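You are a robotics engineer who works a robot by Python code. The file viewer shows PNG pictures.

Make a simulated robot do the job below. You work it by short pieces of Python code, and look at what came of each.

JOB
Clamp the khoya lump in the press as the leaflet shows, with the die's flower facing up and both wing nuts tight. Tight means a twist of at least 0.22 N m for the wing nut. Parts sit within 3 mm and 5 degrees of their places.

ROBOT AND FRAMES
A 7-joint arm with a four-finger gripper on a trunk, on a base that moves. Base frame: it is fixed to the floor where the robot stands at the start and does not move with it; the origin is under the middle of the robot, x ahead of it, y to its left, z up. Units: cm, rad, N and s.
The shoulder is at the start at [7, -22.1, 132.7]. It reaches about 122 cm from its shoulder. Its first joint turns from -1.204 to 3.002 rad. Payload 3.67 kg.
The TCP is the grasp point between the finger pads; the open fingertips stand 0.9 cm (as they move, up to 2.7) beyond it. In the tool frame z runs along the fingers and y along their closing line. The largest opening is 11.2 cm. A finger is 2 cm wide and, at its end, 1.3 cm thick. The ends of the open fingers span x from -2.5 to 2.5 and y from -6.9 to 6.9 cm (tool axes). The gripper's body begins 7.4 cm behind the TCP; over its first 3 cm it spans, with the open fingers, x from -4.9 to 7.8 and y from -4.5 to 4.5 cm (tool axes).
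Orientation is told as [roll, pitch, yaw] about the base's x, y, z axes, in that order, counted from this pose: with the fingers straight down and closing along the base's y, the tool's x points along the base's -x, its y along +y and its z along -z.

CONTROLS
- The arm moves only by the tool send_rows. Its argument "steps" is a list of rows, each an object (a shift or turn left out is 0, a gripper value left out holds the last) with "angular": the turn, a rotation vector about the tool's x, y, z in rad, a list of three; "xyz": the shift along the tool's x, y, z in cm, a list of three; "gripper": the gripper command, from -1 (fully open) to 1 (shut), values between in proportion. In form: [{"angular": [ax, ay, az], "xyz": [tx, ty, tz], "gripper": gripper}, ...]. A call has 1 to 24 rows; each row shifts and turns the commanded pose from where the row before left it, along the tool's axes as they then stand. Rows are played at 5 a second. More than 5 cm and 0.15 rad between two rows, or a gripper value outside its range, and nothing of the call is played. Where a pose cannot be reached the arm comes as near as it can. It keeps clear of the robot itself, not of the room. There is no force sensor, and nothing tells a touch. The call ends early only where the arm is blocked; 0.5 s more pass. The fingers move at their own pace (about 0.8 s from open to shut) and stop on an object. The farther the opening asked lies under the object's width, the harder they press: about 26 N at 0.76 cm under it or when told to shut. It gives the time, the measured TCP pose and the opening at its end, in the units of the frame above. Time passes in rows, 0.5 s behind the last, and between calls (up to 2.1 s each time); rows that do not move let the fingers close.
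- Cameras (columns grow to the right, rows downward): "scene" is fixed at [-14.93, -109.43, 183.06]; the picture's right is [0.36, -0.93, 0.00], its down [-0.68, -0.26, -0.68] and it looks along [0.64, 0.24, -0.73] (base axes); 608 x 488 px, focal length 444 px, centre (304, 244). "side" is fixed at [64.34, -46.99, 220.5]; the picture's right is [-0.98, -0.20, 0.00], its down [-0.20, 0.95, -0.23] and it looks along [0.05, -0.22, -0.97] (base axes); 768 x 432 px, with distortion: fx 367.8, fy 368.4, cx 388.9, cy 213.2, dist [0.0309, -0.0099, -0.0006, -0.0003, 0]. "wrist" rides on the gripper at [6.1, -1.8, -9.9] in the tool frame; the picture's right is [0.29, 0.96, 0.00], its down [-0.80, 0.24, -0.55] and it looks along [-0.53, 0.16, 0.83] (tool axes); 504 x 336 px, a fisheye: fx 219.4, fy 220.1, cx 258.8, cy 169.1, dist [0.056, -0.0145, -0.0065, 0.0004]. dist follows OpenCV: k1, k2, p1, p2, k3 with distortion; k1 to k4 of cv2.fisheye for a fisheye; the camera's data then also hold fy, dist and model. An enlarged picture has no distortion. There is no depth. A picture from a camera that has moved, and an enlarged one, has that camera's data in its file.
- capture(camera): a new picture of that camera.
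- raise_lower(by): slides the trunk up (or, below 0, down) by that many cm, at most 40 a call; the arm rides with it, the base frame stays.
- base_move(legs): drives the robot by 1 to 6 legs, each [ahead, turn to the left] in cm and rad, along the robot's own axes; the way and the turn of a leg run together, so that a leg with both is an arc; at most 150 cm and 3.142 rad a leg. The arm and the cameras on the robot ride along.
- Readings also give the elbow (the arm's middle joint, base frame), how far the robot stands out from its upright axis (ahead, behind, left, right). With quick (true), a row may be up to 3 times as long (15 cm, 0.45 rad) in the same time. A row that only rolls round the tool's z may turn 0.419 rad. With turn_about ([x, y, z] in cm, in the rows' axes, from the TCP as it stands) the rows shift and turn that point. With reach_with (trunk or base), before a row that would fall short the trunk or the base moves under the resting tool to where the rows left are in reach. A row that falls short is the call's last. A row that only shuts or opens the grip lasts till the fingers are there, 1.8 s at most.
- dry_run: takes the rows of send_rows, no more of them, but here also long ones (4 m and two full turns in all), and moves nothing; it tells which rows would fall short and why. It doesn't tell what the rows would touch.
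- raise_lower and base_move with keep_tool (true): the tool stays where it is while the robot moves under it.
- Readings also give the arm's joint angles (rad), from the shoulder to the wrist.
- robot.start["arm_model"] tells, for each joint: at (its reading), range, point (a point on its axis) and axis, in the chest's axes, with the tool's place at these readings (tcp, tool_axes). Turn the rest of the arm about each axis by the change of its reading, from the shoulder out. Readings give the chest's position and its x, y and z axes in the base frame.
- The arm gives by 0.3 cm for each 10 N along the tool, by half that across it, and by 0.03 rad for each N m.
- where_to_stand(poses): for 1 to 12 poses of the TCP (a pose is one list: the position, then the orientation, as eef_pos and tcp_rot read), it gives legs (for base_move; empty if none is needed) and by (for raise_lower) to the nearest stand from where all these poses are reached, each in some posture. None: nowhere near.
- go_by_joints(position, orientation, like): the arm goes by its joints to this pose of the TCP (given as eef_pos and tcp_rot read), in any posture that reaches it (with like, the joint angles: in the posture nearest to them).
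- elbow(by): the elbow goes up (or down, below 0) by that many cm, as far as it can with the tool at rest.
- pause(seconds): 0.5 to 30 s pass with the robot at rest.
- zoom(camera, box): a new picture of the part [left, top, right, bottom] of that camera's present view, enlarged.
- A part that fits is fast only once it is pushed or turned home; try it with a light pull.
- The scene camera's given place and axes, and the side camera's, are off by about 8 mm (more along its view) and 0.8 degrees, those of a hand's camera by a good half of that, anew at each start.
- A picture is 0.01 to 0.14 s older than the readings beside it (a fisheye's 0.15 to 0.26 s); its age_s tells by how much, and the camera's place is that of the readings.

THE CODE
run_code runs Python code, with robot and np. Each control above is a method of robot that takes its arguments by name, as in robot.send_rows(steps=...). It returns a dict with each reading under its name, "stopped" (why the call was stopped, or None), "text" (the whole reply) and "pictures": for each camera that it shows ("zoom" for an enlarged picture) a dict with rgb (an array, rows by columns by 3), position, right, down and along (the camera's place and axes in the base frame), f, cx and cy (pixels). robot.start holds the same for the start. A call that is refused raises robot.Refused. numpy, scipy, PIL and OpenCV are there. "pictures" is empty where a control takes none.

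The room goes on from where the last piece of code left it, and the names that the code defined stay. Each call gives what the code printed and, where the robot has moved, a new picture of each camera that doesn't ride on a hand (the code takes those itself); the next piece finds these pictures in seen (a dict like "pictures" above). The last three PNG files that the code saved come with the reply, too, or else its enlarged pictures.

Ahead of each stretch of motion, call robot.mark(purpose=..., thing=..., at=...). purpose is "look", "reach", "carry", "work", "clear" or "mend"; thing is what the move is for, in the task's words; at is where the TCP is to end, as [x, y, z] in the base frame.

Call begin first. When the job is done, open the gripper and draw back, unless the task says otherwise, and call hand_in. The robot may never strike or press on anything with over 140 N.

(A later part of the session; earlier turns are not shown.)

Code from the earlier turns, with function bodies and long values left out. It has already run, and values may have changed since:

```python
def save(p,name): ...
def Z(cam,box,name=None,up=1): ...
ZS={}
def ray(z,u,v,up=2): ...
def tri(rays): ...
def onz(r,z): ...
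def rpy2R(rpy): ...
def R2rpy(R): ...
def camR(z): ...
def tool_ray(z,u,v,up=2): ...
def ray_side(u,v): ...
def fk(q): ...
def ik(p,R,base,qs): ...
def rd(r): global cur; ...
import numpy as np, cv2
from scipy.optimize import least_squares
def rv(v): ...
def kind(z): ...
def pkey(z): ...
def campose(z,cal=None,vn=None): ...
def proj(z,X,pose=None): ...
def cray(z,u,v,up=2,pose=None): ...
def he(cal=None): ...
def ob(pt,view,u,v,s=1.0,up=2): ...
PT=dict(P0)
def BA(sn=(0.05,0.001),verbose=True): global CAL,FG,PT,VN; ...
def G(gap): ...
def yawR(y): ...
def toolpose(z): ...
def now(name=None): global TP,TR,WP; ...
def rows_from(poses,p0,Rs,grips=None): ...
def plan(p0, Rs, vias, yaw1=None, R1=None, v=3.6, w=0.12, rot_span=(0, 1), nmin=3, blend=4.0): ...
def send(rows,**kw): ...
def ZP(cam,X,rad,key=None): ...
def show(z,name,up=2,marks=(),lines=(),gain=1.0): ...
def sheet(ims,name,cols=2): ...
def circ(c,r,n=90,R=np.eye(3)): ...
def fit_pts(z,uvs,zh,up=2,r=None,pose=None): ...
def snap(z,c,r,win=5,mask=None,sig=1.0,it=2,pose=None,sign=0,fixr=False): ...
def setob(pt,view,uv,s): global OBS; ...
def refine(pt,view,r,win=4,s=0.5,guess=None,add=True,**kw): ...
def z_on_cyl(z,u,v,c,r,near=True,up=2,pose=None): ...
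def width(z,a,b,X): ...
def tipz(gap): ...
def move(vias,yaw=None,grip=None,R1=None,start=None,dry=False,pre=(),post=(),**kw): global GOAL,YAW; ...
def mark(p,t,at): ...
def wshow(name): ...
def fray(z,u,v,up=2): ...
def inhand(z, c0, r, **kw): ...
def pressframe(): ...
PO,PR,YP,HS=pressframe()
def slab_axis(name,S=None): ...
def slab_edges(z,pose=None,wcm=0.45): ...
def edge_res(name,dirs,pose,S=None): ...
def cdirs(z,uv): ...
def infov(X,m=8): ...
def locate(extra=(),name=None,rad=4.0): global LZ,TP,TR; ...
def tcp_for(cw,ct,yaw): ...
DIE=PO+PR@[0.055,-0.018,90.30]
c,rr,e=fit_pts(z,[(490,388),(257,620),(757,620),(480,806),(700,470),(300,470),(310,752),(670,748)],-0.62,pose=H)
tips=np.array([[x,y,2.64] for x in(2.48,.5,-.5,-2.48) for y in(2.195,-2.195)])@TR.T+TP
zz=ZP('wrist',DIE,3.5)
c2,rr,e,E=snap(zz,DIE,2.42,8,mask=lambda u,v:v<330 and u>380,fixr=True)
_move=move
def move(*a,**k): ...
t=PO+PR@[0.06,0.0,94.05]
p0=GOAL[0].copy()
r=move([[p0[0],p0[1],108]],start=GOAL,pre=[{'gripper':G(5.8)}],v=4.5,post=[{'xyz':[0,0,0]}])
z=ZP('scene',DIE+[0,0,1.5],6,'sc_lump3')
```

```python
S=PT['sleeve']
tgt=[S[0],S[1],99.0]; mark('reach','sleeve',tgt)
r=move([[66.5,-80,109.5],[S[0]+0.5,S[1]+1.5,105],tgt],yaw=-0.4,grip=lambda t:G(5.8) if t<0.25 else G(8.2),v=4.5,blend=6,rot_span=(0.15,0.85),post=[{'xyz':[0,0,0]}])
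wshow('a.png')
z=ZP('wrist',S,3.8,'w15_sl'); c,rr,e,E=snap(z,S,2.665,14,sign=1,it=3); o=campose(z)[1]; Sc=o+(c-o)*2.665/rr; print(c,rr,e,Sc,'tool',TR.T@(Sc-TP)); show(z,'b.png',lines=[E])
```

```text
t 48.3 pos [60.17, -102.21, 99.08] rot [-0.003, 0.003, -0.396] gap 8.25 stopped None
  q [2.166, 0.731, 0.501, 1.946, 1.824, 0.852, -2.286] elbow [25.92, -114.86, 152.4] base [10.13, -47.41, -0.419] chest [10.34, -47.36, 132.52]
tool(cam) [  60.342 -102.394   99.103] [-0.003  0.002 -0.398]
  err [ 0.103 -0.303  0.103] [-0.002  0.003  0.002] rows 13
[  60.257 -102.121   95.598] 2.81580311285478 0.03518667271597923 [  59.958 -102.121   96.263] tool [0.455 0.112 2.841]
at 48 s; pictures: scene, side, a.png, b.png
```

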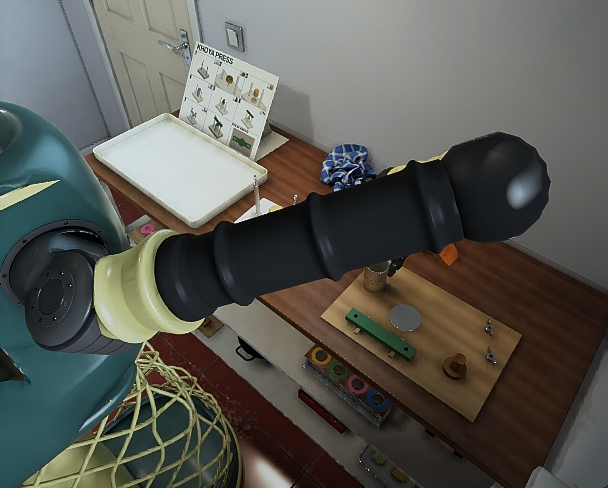

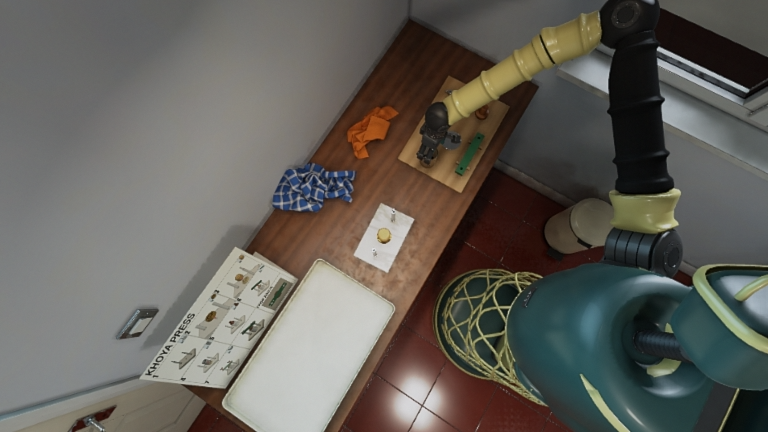

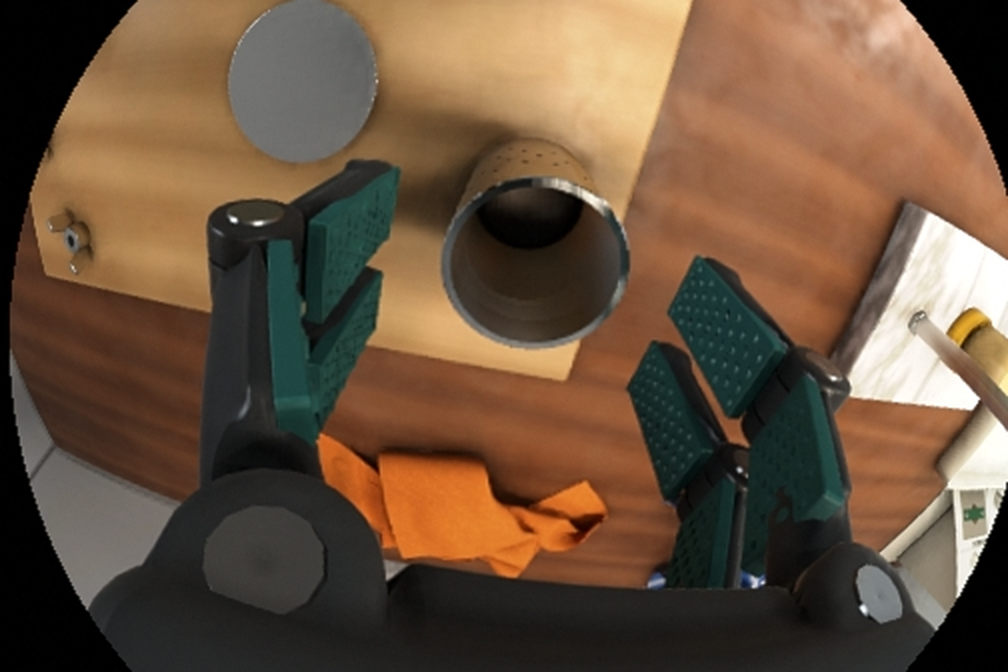

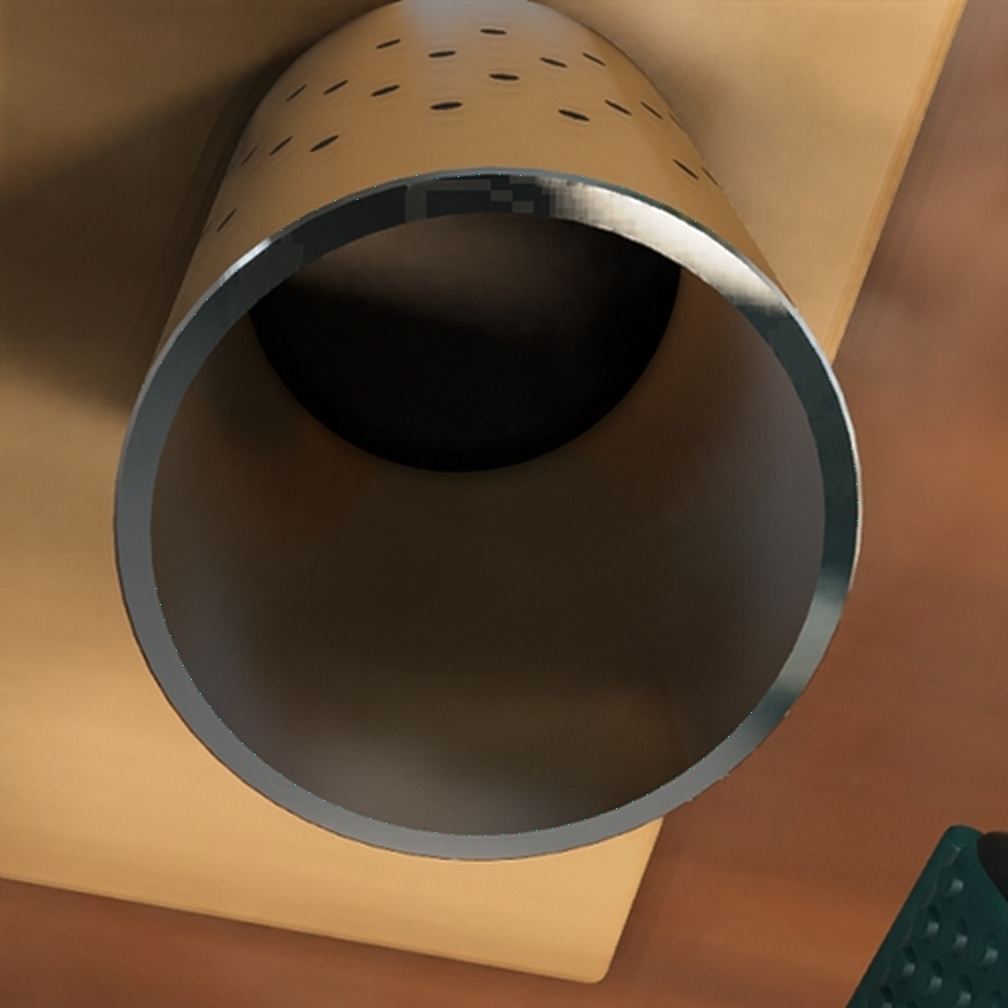

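```python
c,rr,e=fit_pts(z,[(485,212),(150,520),(825,520),(480,834)],S[2]); c,rr,e,E=snap(z,c,rr,3); Sc=o+(c-o)*2.665/rr; print(c,rr,e,Sc,'tool',TR.T@(Sc-TP))
tgt=[Sc[0],Sc[1],Sc[2]-0.7]; mark('reach','sleeve',tgt)
r=move([tgt],v=1.6,start=(TP,GOAL[1]),post=[{'xyz':[0,0,0]}])
z=ZP('wrist',Sc,3.8,'w16_sl'); c,rr,e,E=snap(z,Sc,2.665,7,it=3); o=campose(z)[1]; Sc2=o+(c-o)*2.665/rr; print(c,rr,e,Sc2,'tool',TR.T@(Sc2-TP)); show(z,'b.png',lines=[E])
```

```text
[  60.418 -102.172   95.598] 2.6697369927041237 0.002575765762784645 [  60.408 -102.172   95.62 ] tool [0.019 0.241 3.483]
t 49.6 pos [60.27, -101.9, 94.72] rot [-0.003, 0.003, -0.396] gap 8.25 stopped None
  q [2.096, 0.702, 0.489, 1.922, 1.784, 0.791, -2.255] elbow [28.36, -114.9, 150.25] base [10.13, -47.41, -0.419] chest [10.32, -47.4, 132.5]
tool(cam) [  60.402 -102.05    94.716] [-0.003  0.003 -0.397]
  err [-0.006  0.122 -0.204] [-0.001  0.004  0.003] rows 5
[  60.44  -102.189   95.62 ] 2.673255256965873 0.020899739095931034 [  60.422 -102.188   95.644] tool [-0.069 -0.122 -0.928]
at 50 s; pictures: scene, side, b.png
```

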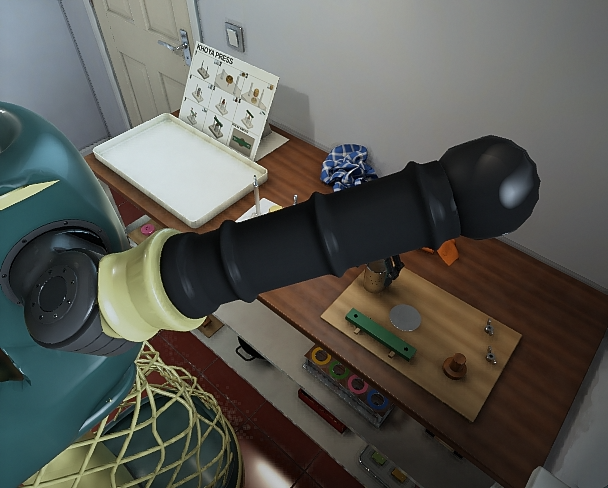

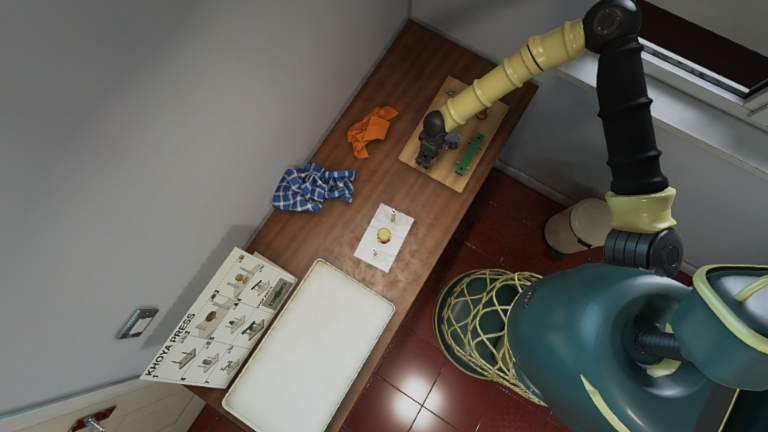

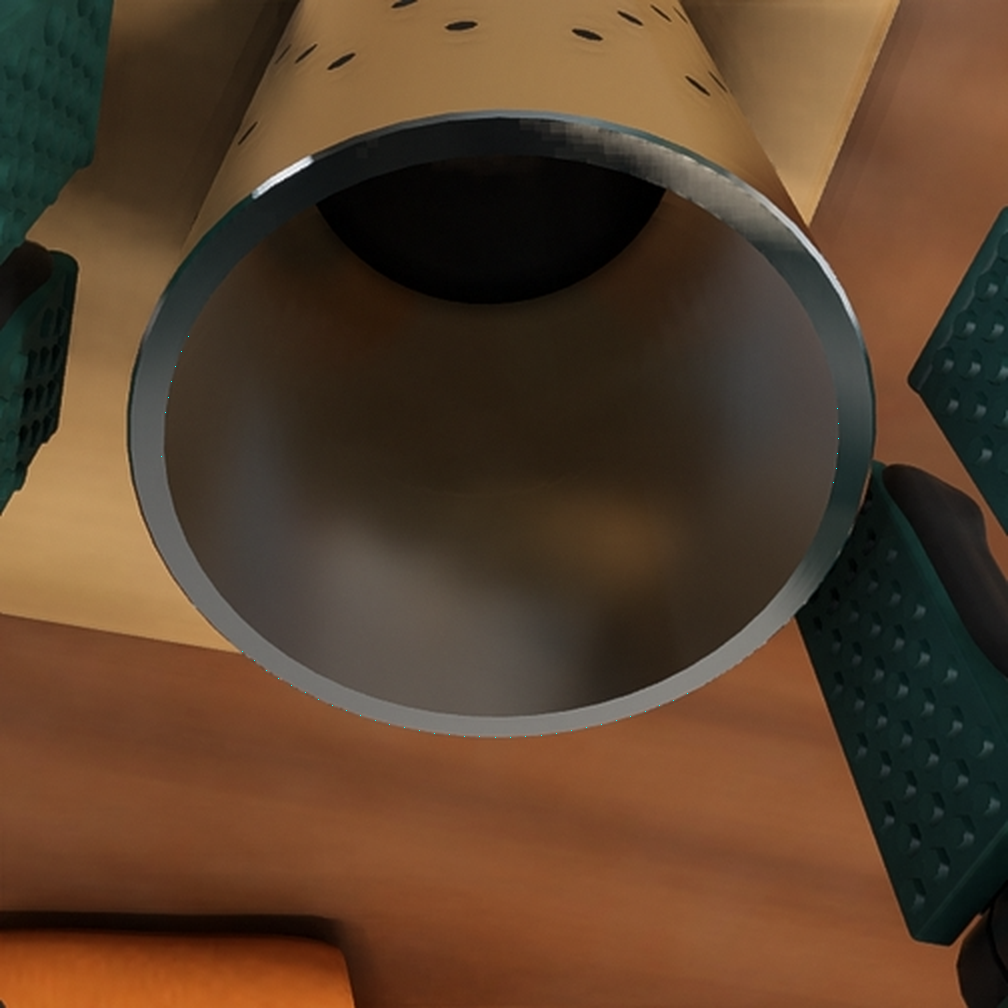

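```python
mark('reach','sleeve',TP)
r=send([{'gripper':G(4.8)}])
if 5.5<r['finger_gap']<6.1:
    t=PO+PR@[0.03,-0.02,103.3]
    mark('carry','sleeve',t)
    r=move([[TP[0],TP[1],105],[66.8,-84,114.5],[t[0],t[1],114.5],t],yaw=YP,v=4.5,blend=5,rot_span=(0.1,0.7),start=(TP,GOAL[1]))
    locate(); wshow('a.png')
    z=ZP('wrist',TP+[0,0,-2],5.2,'w17_sl'); show(z,'b.png',lines=[proj(z,circ([0,0,-0.9],2.665),he()),proj(z,circ([0,0,7.6],2.96),he()),proj(z,circ([0,0,7.6],2.665),he())])
    z=ZP('scene',DIE+[0,0,4],6.5,'sc_sl'); show(z,'c.png',lines=[proj(z,circ(TP+TR@[0,0,7.6],2.96)),proj(z,circ(DIE,2.42))],gain=1.3)
```

```text
t 50.7 pos [60.3, -101.87, 94.83] rot [-0.003, 0.003, -0.396] gap 5.8 stopped None
  q [2.098, 0.702, 0.489, 1.923, 1.785, 0.792, -2.257] elbow [28.6, -114.92, 150.27] base [10.13, -47.41, -0.419] chest [10.32, -47.39, 132.5]
t 54.4 pos [70.55, -69.32, 103.2] rot [-0.001, 0.0, -0.268] gap 5.8 stopped None
  q [2.119, 0.194, 0.77, 1.923, 1.984, 0.815, -1.955] elbow [46.42, -95.41, 157.55] base [10.13, -47.41, -0.419] chest [10.33, -47.32, 132.55]
tool(cam) [ 70.722 -69.311 103.272] [ 0.002  0.    -0.271]
  err [-0.003  0.166 -0.028] [ 0.002 -0.     0.001] rows 18
locate {'f': (106, 0.0), 'b': (60, 0.001), 'a': (42, -0.003)} corr [-0.057 -0.057 -0.054] [-1.131  0.55  -0.381]
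  TP [ 70.66  -69.382 103.214] rpy [ 0.001  0.    -0.272] in press [ -0.059   0.054 103.214]
at 54 s; pictures: scene, side, a.png, b.png, c.png
```

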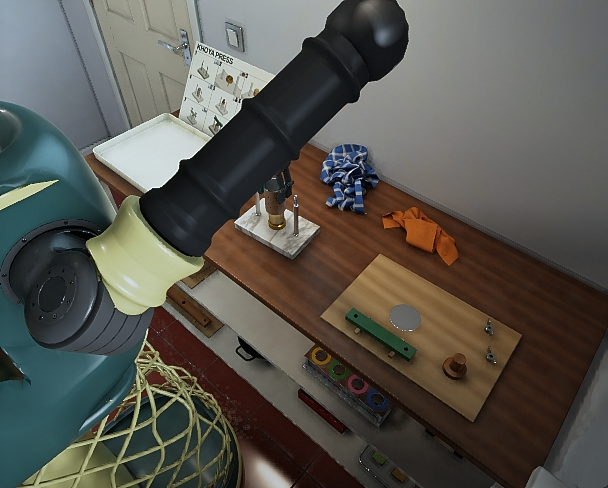

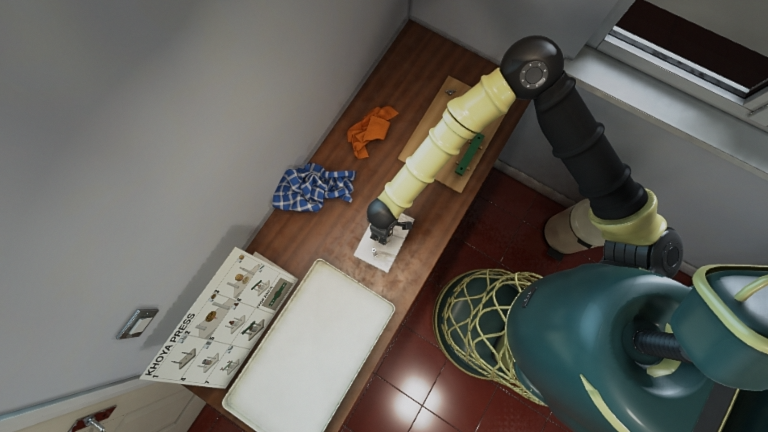

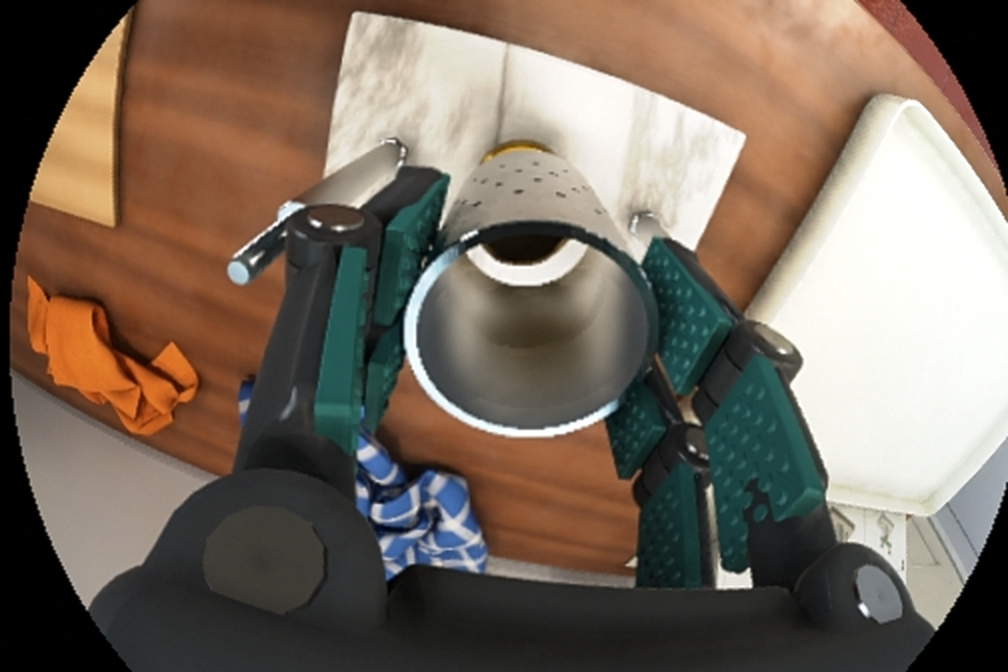

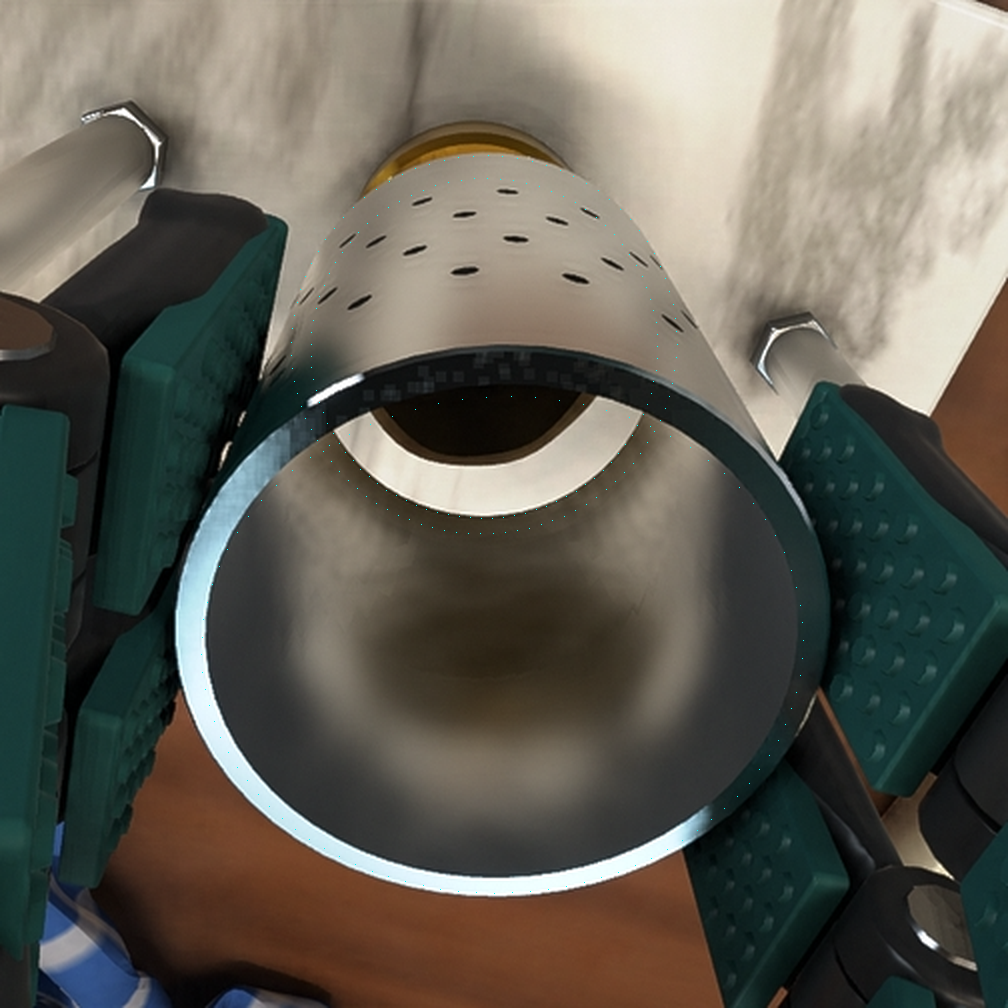

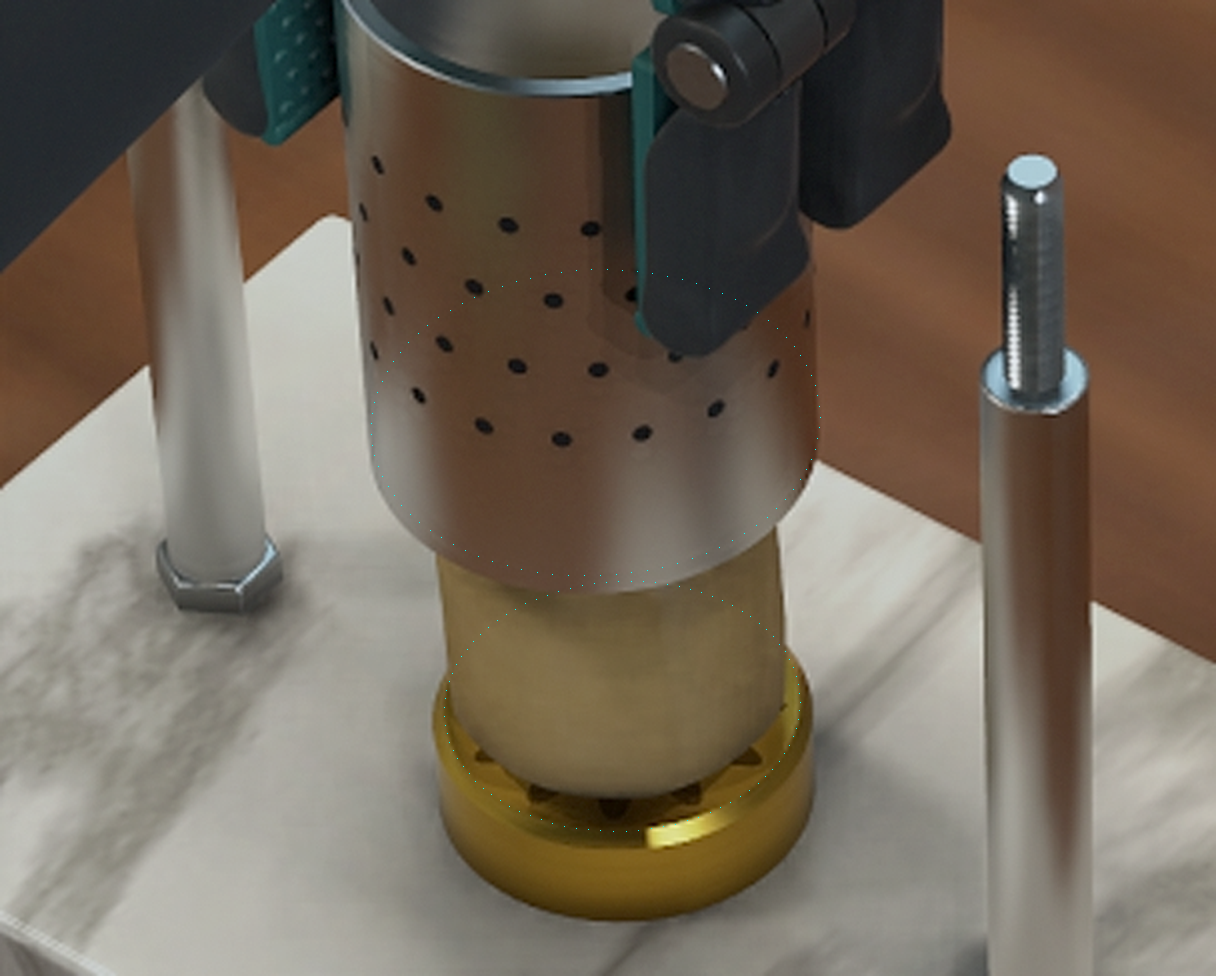

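```python
H=he(); z=ZS['w17_sl']
ct,rr,e,E=snap(z,[0,0,-0.8],2.665,3,pose=H,mask=lambda u,v:v>480); ct=H[1]+(ct-H[1])*2.665/rr; print('top',ct,rr,e)
_,_,e,E1=snap(z,[0,0,7.6],2.665,3,pose=H,mask=lambda u,v:v>445,fixr=True); print(e)
_,_,e,E2=snap(z,[0,0,7.6],2.96,3,pose=H,mask=lambda u,v:v<185,fixr=True); print(e)
zs=ZS['sc_sl']
_,_,e,E3=snap(zs,TP+TR@[0,0,7.88],2.96,3,mask=lambda u,v:v>500,fixr=True); print(e)
def cres(z,E,c,r,pose=None): return np.array([np.linalg.norm((onz(cray(z,u,v,1,pose),c[2])-c)[:2])-r for u,v in E])
s=least_squares(lambda c:np.r_[cres(z,E1,c,2.665,H),cres(z,E2,c,2.96,H),cres(zs,E3,TP+TR@c,2.96)*0.5],[0,0,7.8],loss='soft_l1',f_scale=0.01)
cb=s.x; print('bottom in tool',cb,np.abs(s.fun).mean(),'in press',PR.T@(TP+TR@cb-PO))
t=tcp_for(PO+PR@[0.06,-0.01,90.3+0.45],cb,YP); print(t)
mark('carry','sleeve',t)
r=move([[t[0],t[1],TP[2]-0.6],t],yaw=YP,v=1.2,blend=0.2)
locate(); print('bottom in press',PR.T@(TP+TR@cb-PO))
z=ZP('scene',DIE+[0,0,2],6.5,'sc_sl2'); show(z,'c.png',lines=[proj(z,circ(TP+TR@cb,2.96)),proj(z,circ(DIE,2.42))],gain=1.3)
z=ZP('wrist',TP+[0,0,-2],5.2,'w18_sl'); show(z,'b.png',lines=[proj(z,circ(ct,2.665),he()),proj(z,circ(cb,2.96),he())])
```

```text
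top [ 0.024 -0.009 -0.702] 2.63321110667534 0.0022162397440777092
0.003873107089489714
0.005455507983310159
0.007580556005168275
bottom in tool [-0.028 -0.016  7.821] 0.039598132269616254 in press [-0.035  0.042 95.394]
[ 70.735 -69.453  98.571]
t 56.3 pos [70.7, -69.44, 98.57] rot [-0.001, 0.002, -0.268] gap 5.8 stopped None
  q [2.063, 0.162, 0.73, 1.902, 1.934, 0.761, -1.925] elbow [48.16, -95.02, 154.76] base [10.13, -47.41, -0.419] chest [10.34, -47.34, 132.52]
tool(cam) [ 70.615 -69.452  98.624] [-0.001 -0.001 -0.271]
  err [-0.119  0.001  0.053] [-0.001 -0.001  0.001] rows 9
locate {'f': (107, 0.0), 'b': (64, -0.0), 'a': (45, 0.001)} corr [ 0.055 -0.041  0.006] [-0.436 -0.238 -0.877]
  TP [ 70.672 -69.503  98.631] rpy [-0.001 -0.001 -0.272] in press [-0.014 -0.059 98.631]
bottom in press [ 0.024 -0.086 90.811]
at 56 s; pictures: scene, side, c.png, b.png
```

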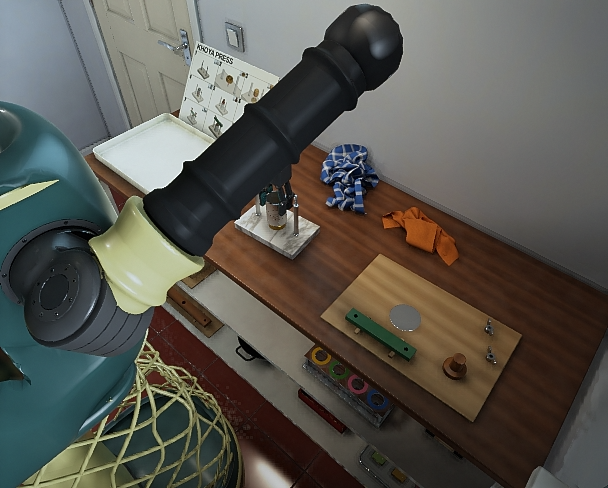

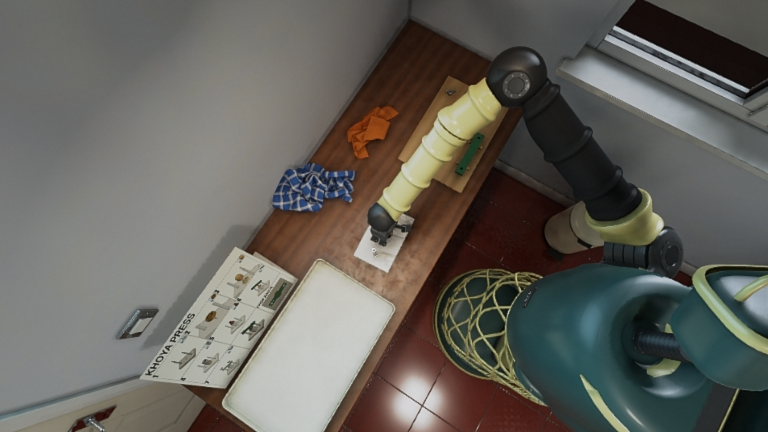

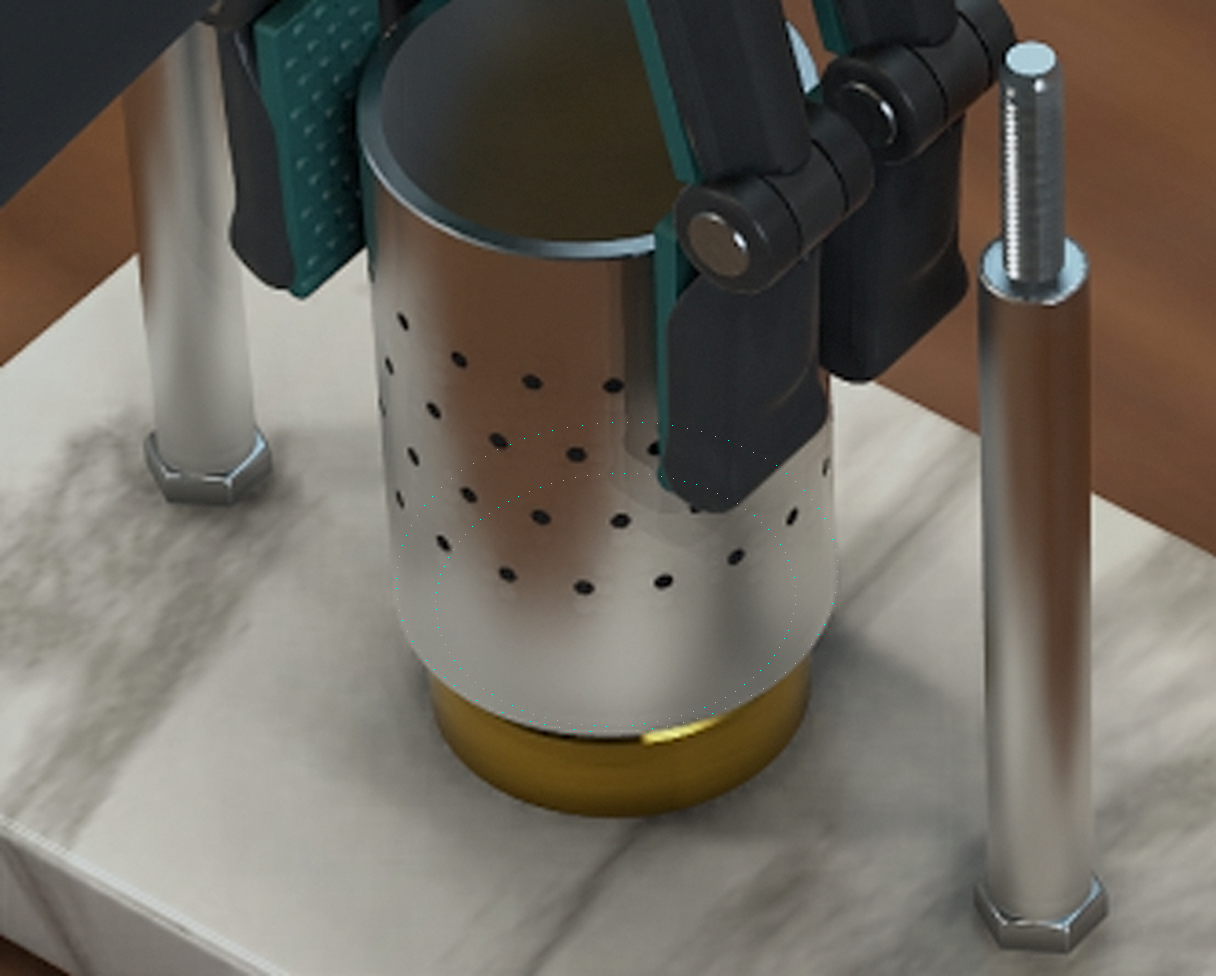

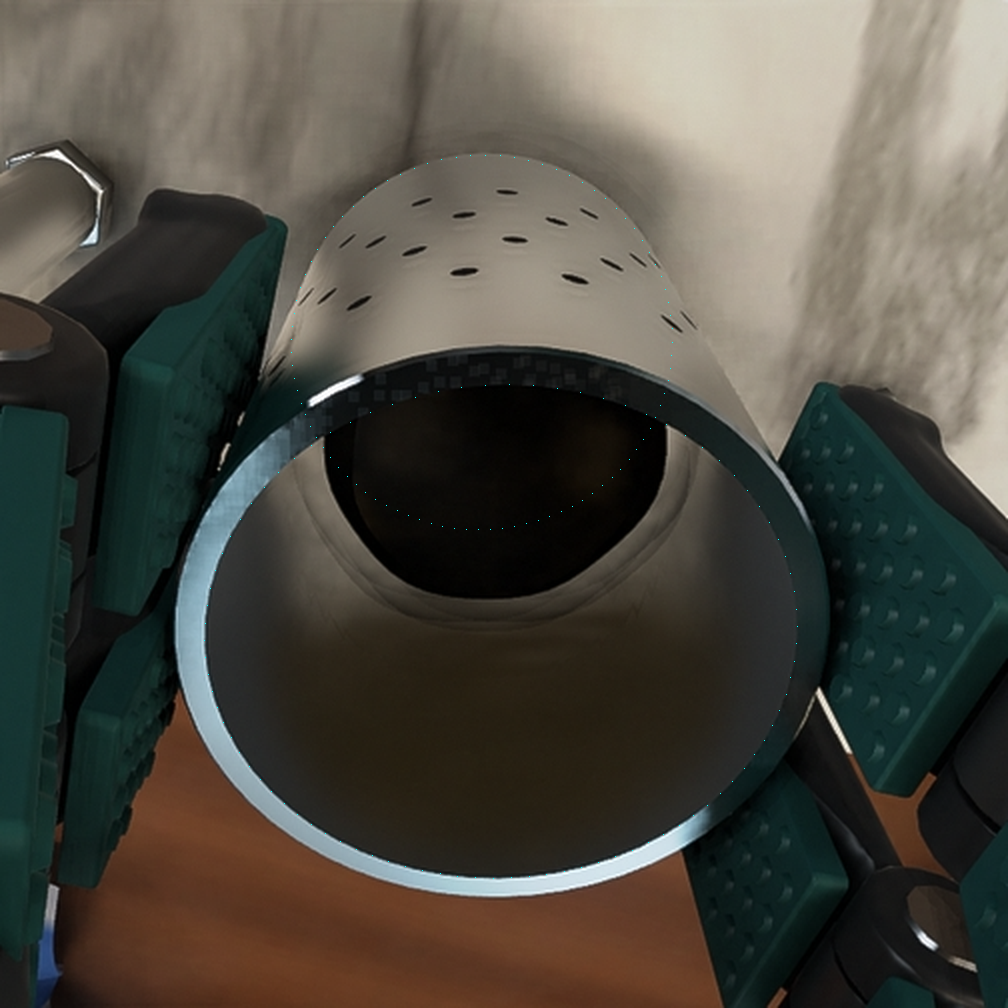

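```python
t=tcp_for(PO+PR@[0.06,-0.02,88.66],cb,YP); print(t)
mark('carry','sleeve',t)
r=move([[t[0],t[1],TP[2]-0.3],t],yaw=YP,v=0.55,blend=0.1)
locate(); print('bottom in press',PR.T@(TP+TR@cb-PO))
z=ZP('scene',DIE+[0,0,2],6.5,'sc_sl3'); show(z,'c.png',lines=[proj(z,circ(np.r_[DIE[:2],88.7],2.96))],gain=1.3)
z=ZP('wrist',TP+[0,0,-2],5.2,'w19_sl'); show(z,'b.png',lines=[proj(z,circ(ct,2.665),he()),proj(z,circ(cb,2.96),he())])
```

```text
[ 70.732 -69.462  96.481]
t 58.3 pos [70.68, -69.3, 96.51] rot [-0.005, 0.001, -0.269] gap 5.8 stopped None
  q [2.039, 0.141, 0.707, 1.892, 1.909, 0.733, -1.906] elbow [49.35, -94.28, 153.79] base [10.13, -47.41, -0.419] chest [10.33, -47.41, 132.96]
tool(cam) [ 70.791 -69.474  96.571] [-0.002 -0.001 -0.27 ]
  err [ 0.059 -0.012  0.091] [-0.002 -0.     0.002] rows 9
locate {'f': (108, -0.001), 'b': (68, -0.0), 'a': (47, -0.0)} corr [-0.092  0.04   0.055] [ 0.365  0.584 -1.247]
  TP [ 70.694 -69.439  96.622] rpy [-0.002 -0.    -0.271] in press [-0.011  0.009 96.622]
bottom in press [ 0.018 -0.022 88.802]
at 58 s; pictures: scene, side, c.png, b.png
```

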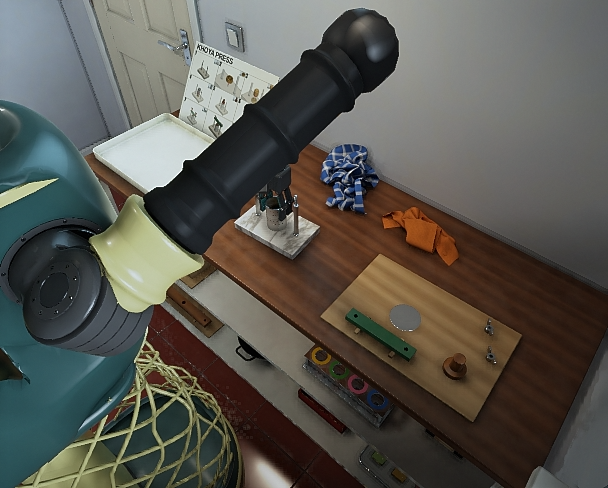

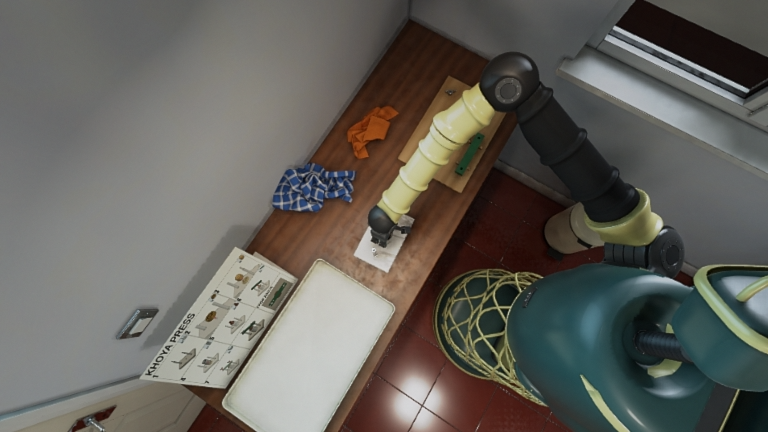

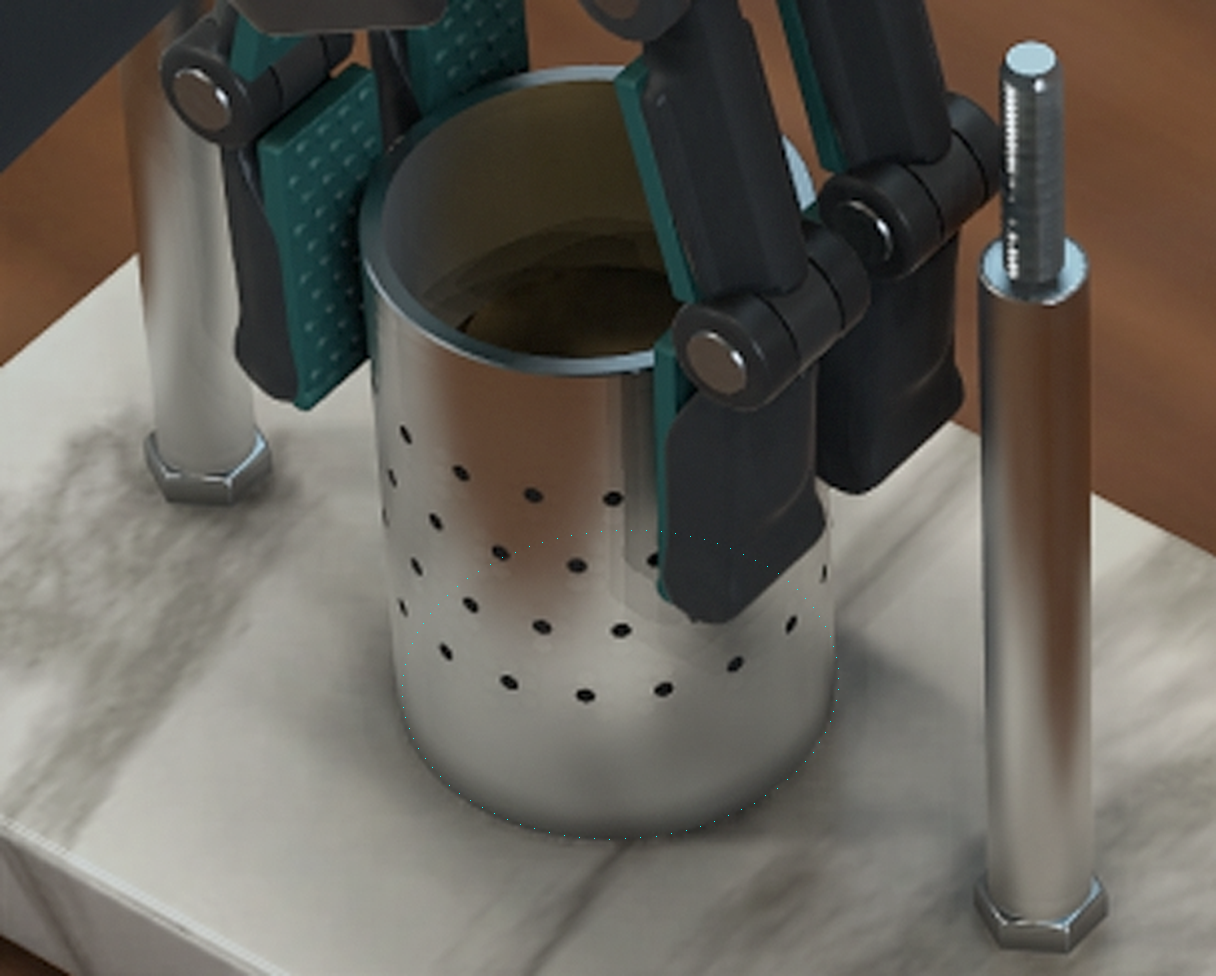

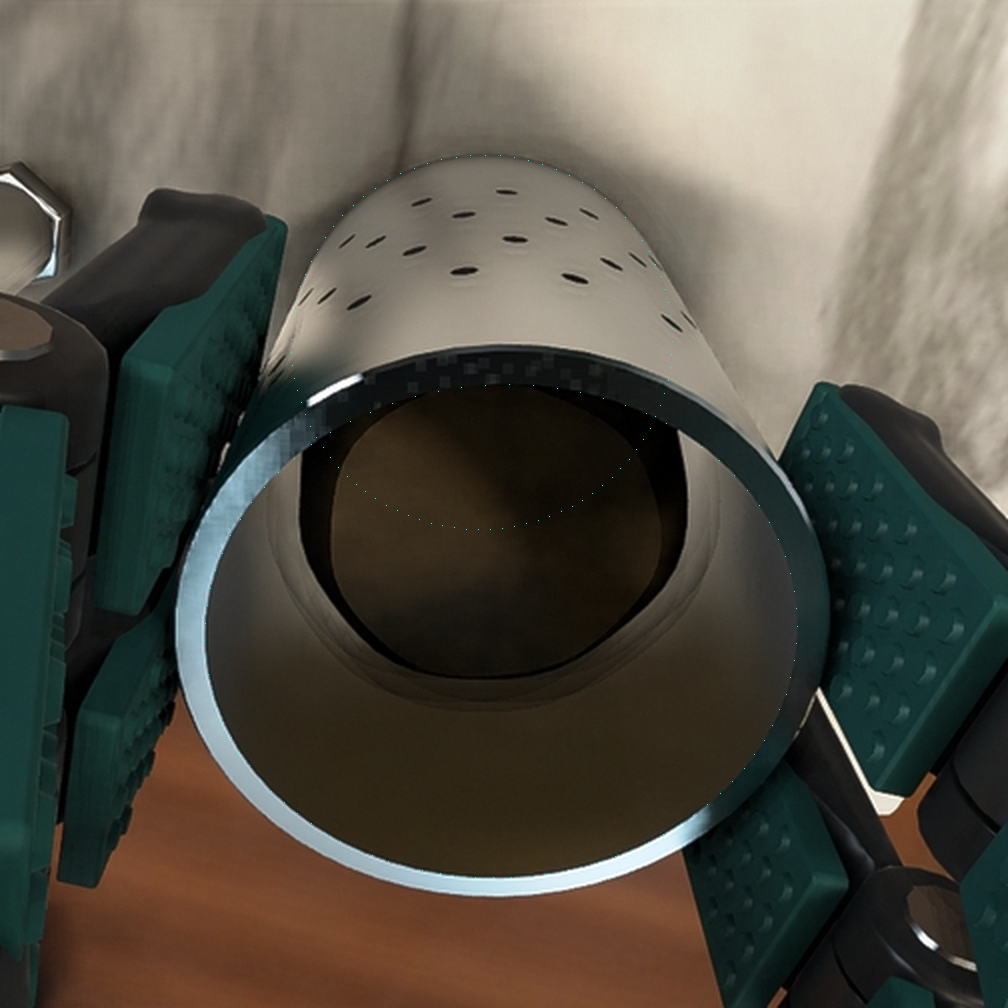

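```python
p0=GOAL[0].copy()
mark('clear','sleeve',[p0[0],p0[1],108])
r=move([[p0[0],p0[1],108]],start=GOAL,pre=[{'gripper':G(6.8)}],v=4.0)
locate()
SC=PO+PR@[0.02,-0.02,97.3]
z=ZP('wrist',SC,3.6,'w20_sl'); c,rr,e,E=snap(z,SC,2.665,4); o=campose(z)[1]; SC=o+(c-o)*2.665/rr; print('rim',PR.T@(c-PO),rr,e,PR.T@(SC-PO)); show(z,'a.png',lines=[E])
z=ZP('scene',SC,4,'sc_rim'); c,rr,e,E=snap(z,SC,2.665,3); print('rim scene',PR.T@(c-PO),rr,e); show(z,'b.png',lines=[E])
Pl=PT['plunger']
tgt=[Pl[0],Pl[1],96.6]
move([[66,-80,109.5],[Pl[0]+1.5,Pl[1]+3,103],tgt],yaw=-0.7,grip=lambda t:G(6.8) if t<0.25 else G(5.2),v=4.6,blend=6,rot_span=(0.15,0.85),dry=True);
```

```text
t 60.5 pos [70.59, -69.28, 108.06] rot [0.0, 0.005, -0.269] gap 6.84 stopped None
  q [2.175, 0.223, 0.808, 1.93, 2.049, 0.874, -1.998] elbow [44.08, -96.38, 159.66] base [10.13, -47.41, -0.419] chest [10.42, -47.3, 132.73]
tool(cam) [ 70.687 -69.392 108.106] [ 0.     0.002 -0.27 ]
  err [-0.045  0.07   0.106] [0.001 0.002 0.003] rows 9
locate {'f': (115, 0.004), 'b': (57, -0.002), 'a': (62, -0.002), 'k': (77, 0.005)} corr [ 0.008 -0.033 -0.073] [-0.147  0.745 -1.146]
  TP [ 70.687 -69.435 108.028] rpy [-0.     0.003 -0.271] in press [ -0.019   0.011 108.028]
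rim [-0.007  0.036 97.3  ] 2.661974151750806 0.003416138856357938 [-0.001  0.038 97.278]
rim scene [-0.03   0.02  97.278] 2.667059188475709 0.003911678720636004
20 every row is in reach
at 61 s; pictures: scene, side, a.png, b.png
```

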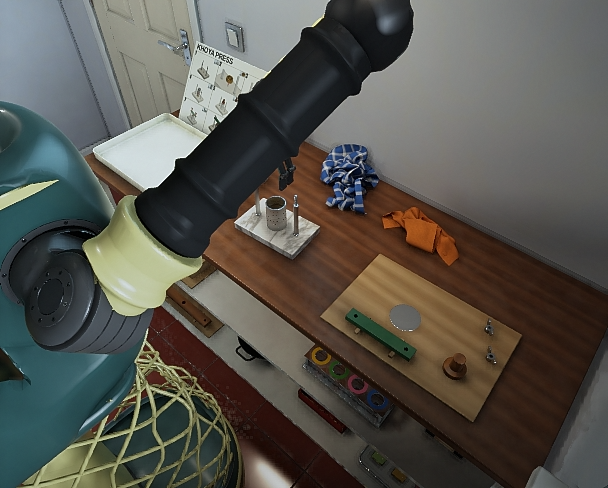

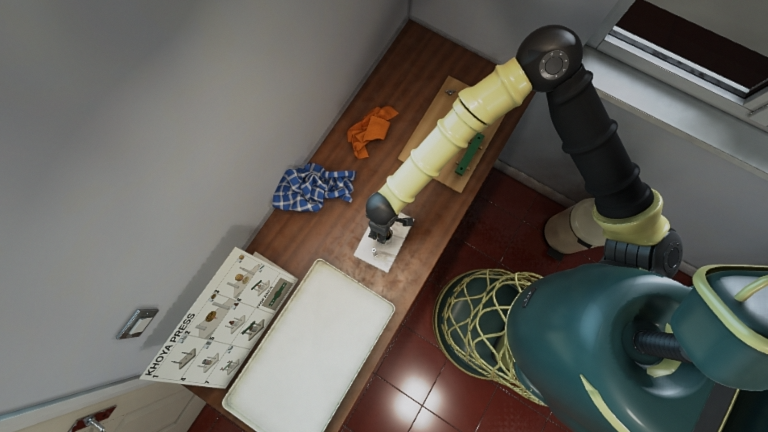

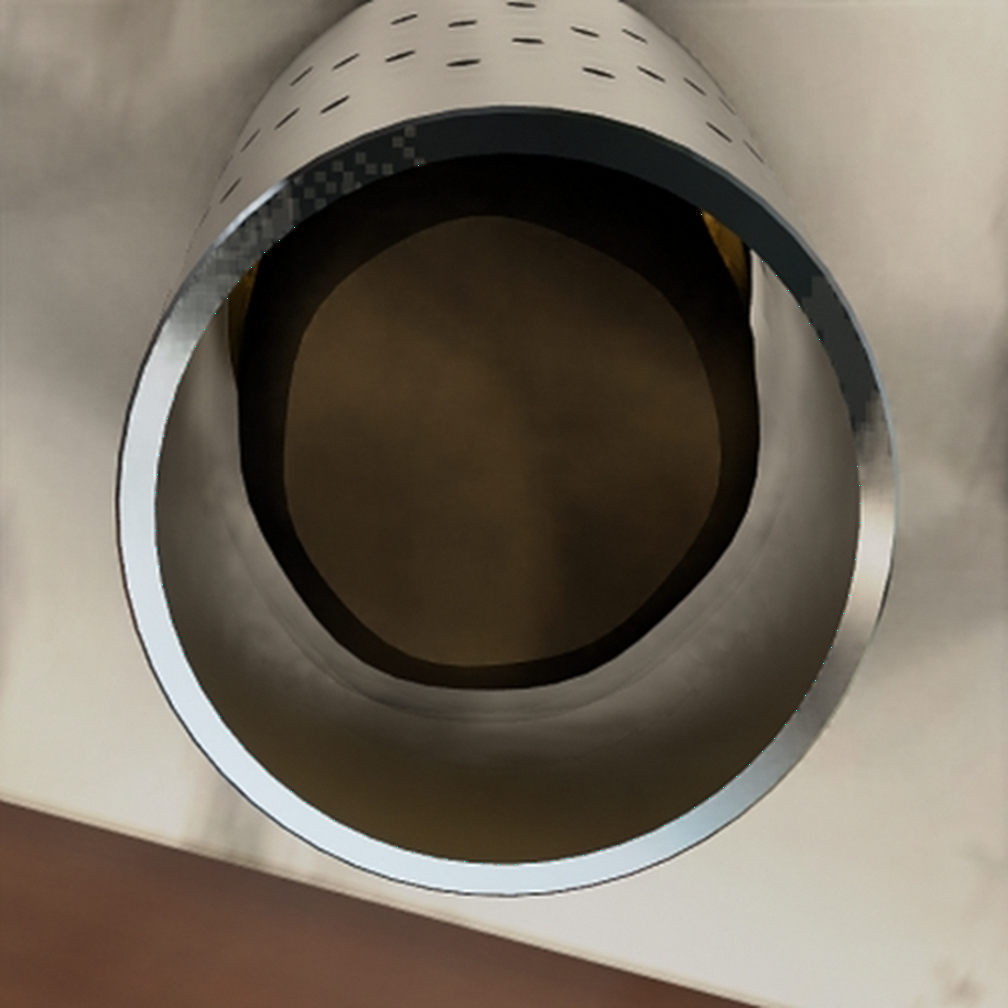

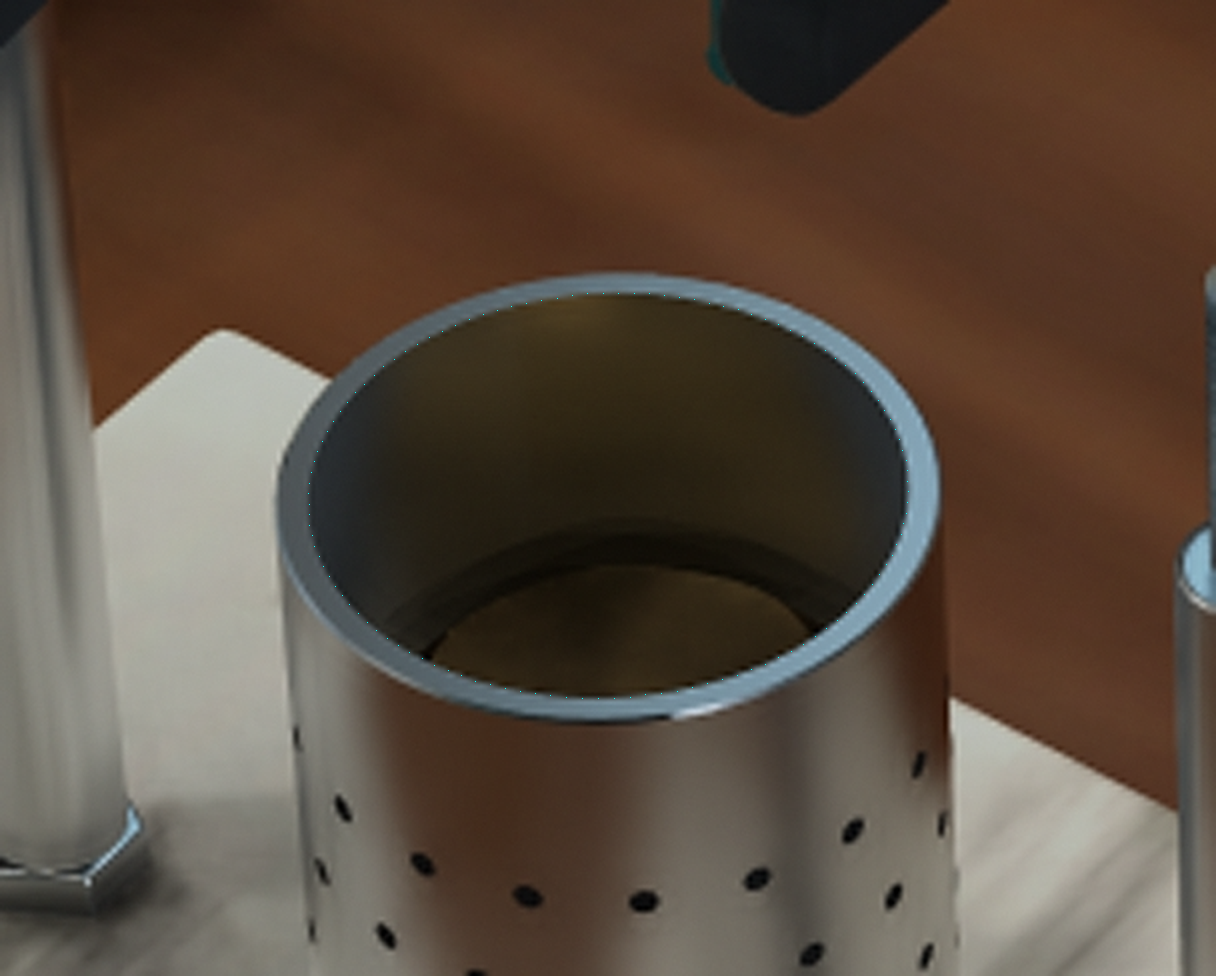

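```python
mark('reach','plunger',tgt)
r=move([[66,-80,109.5],[Pl[0]+1.5,Pl[1]+3,103],tgt],yaw=-0.7,grip=lambda t:G(6.8) if t<0.25 else G(5.2),v=4.6,blend=6,rot_span=(0.15,0.85),post=[{'xyz':[0,0,0]}])
wshow('a.png')
z=ZP('wrist',Pl-[0,0,2],3.8,'w21_pl'); show(z,'b.png',lines=[proj(z,circ(Pl,1.285)),proj(z,circ(Pl-[0,0,4.05],2.52))],gain=1.3)
```

```text
t 64.7 pos [42.82, -125.43, 96.44] rot [0.006, 0.004, -0.698] gap 5.23 stopped None
  q [2.433, 1.136, 0.143, 1.831, 1.791, 0.915, -2.489] elbow [4.7, -120.45, 147.56] base [10.13, -47.41, -0.419] chest [10.39, -47.41, 132.68]
tool(cam) [  42.777 -125.565   96.541] [ 0.005  0.001 -0.7  ]
  err [ 0.152  0.111 -0.059] [ 0.005 -0.002 -0.   ] rows 19
at 65 s; pictures: scene, side, a.png, b.png
```

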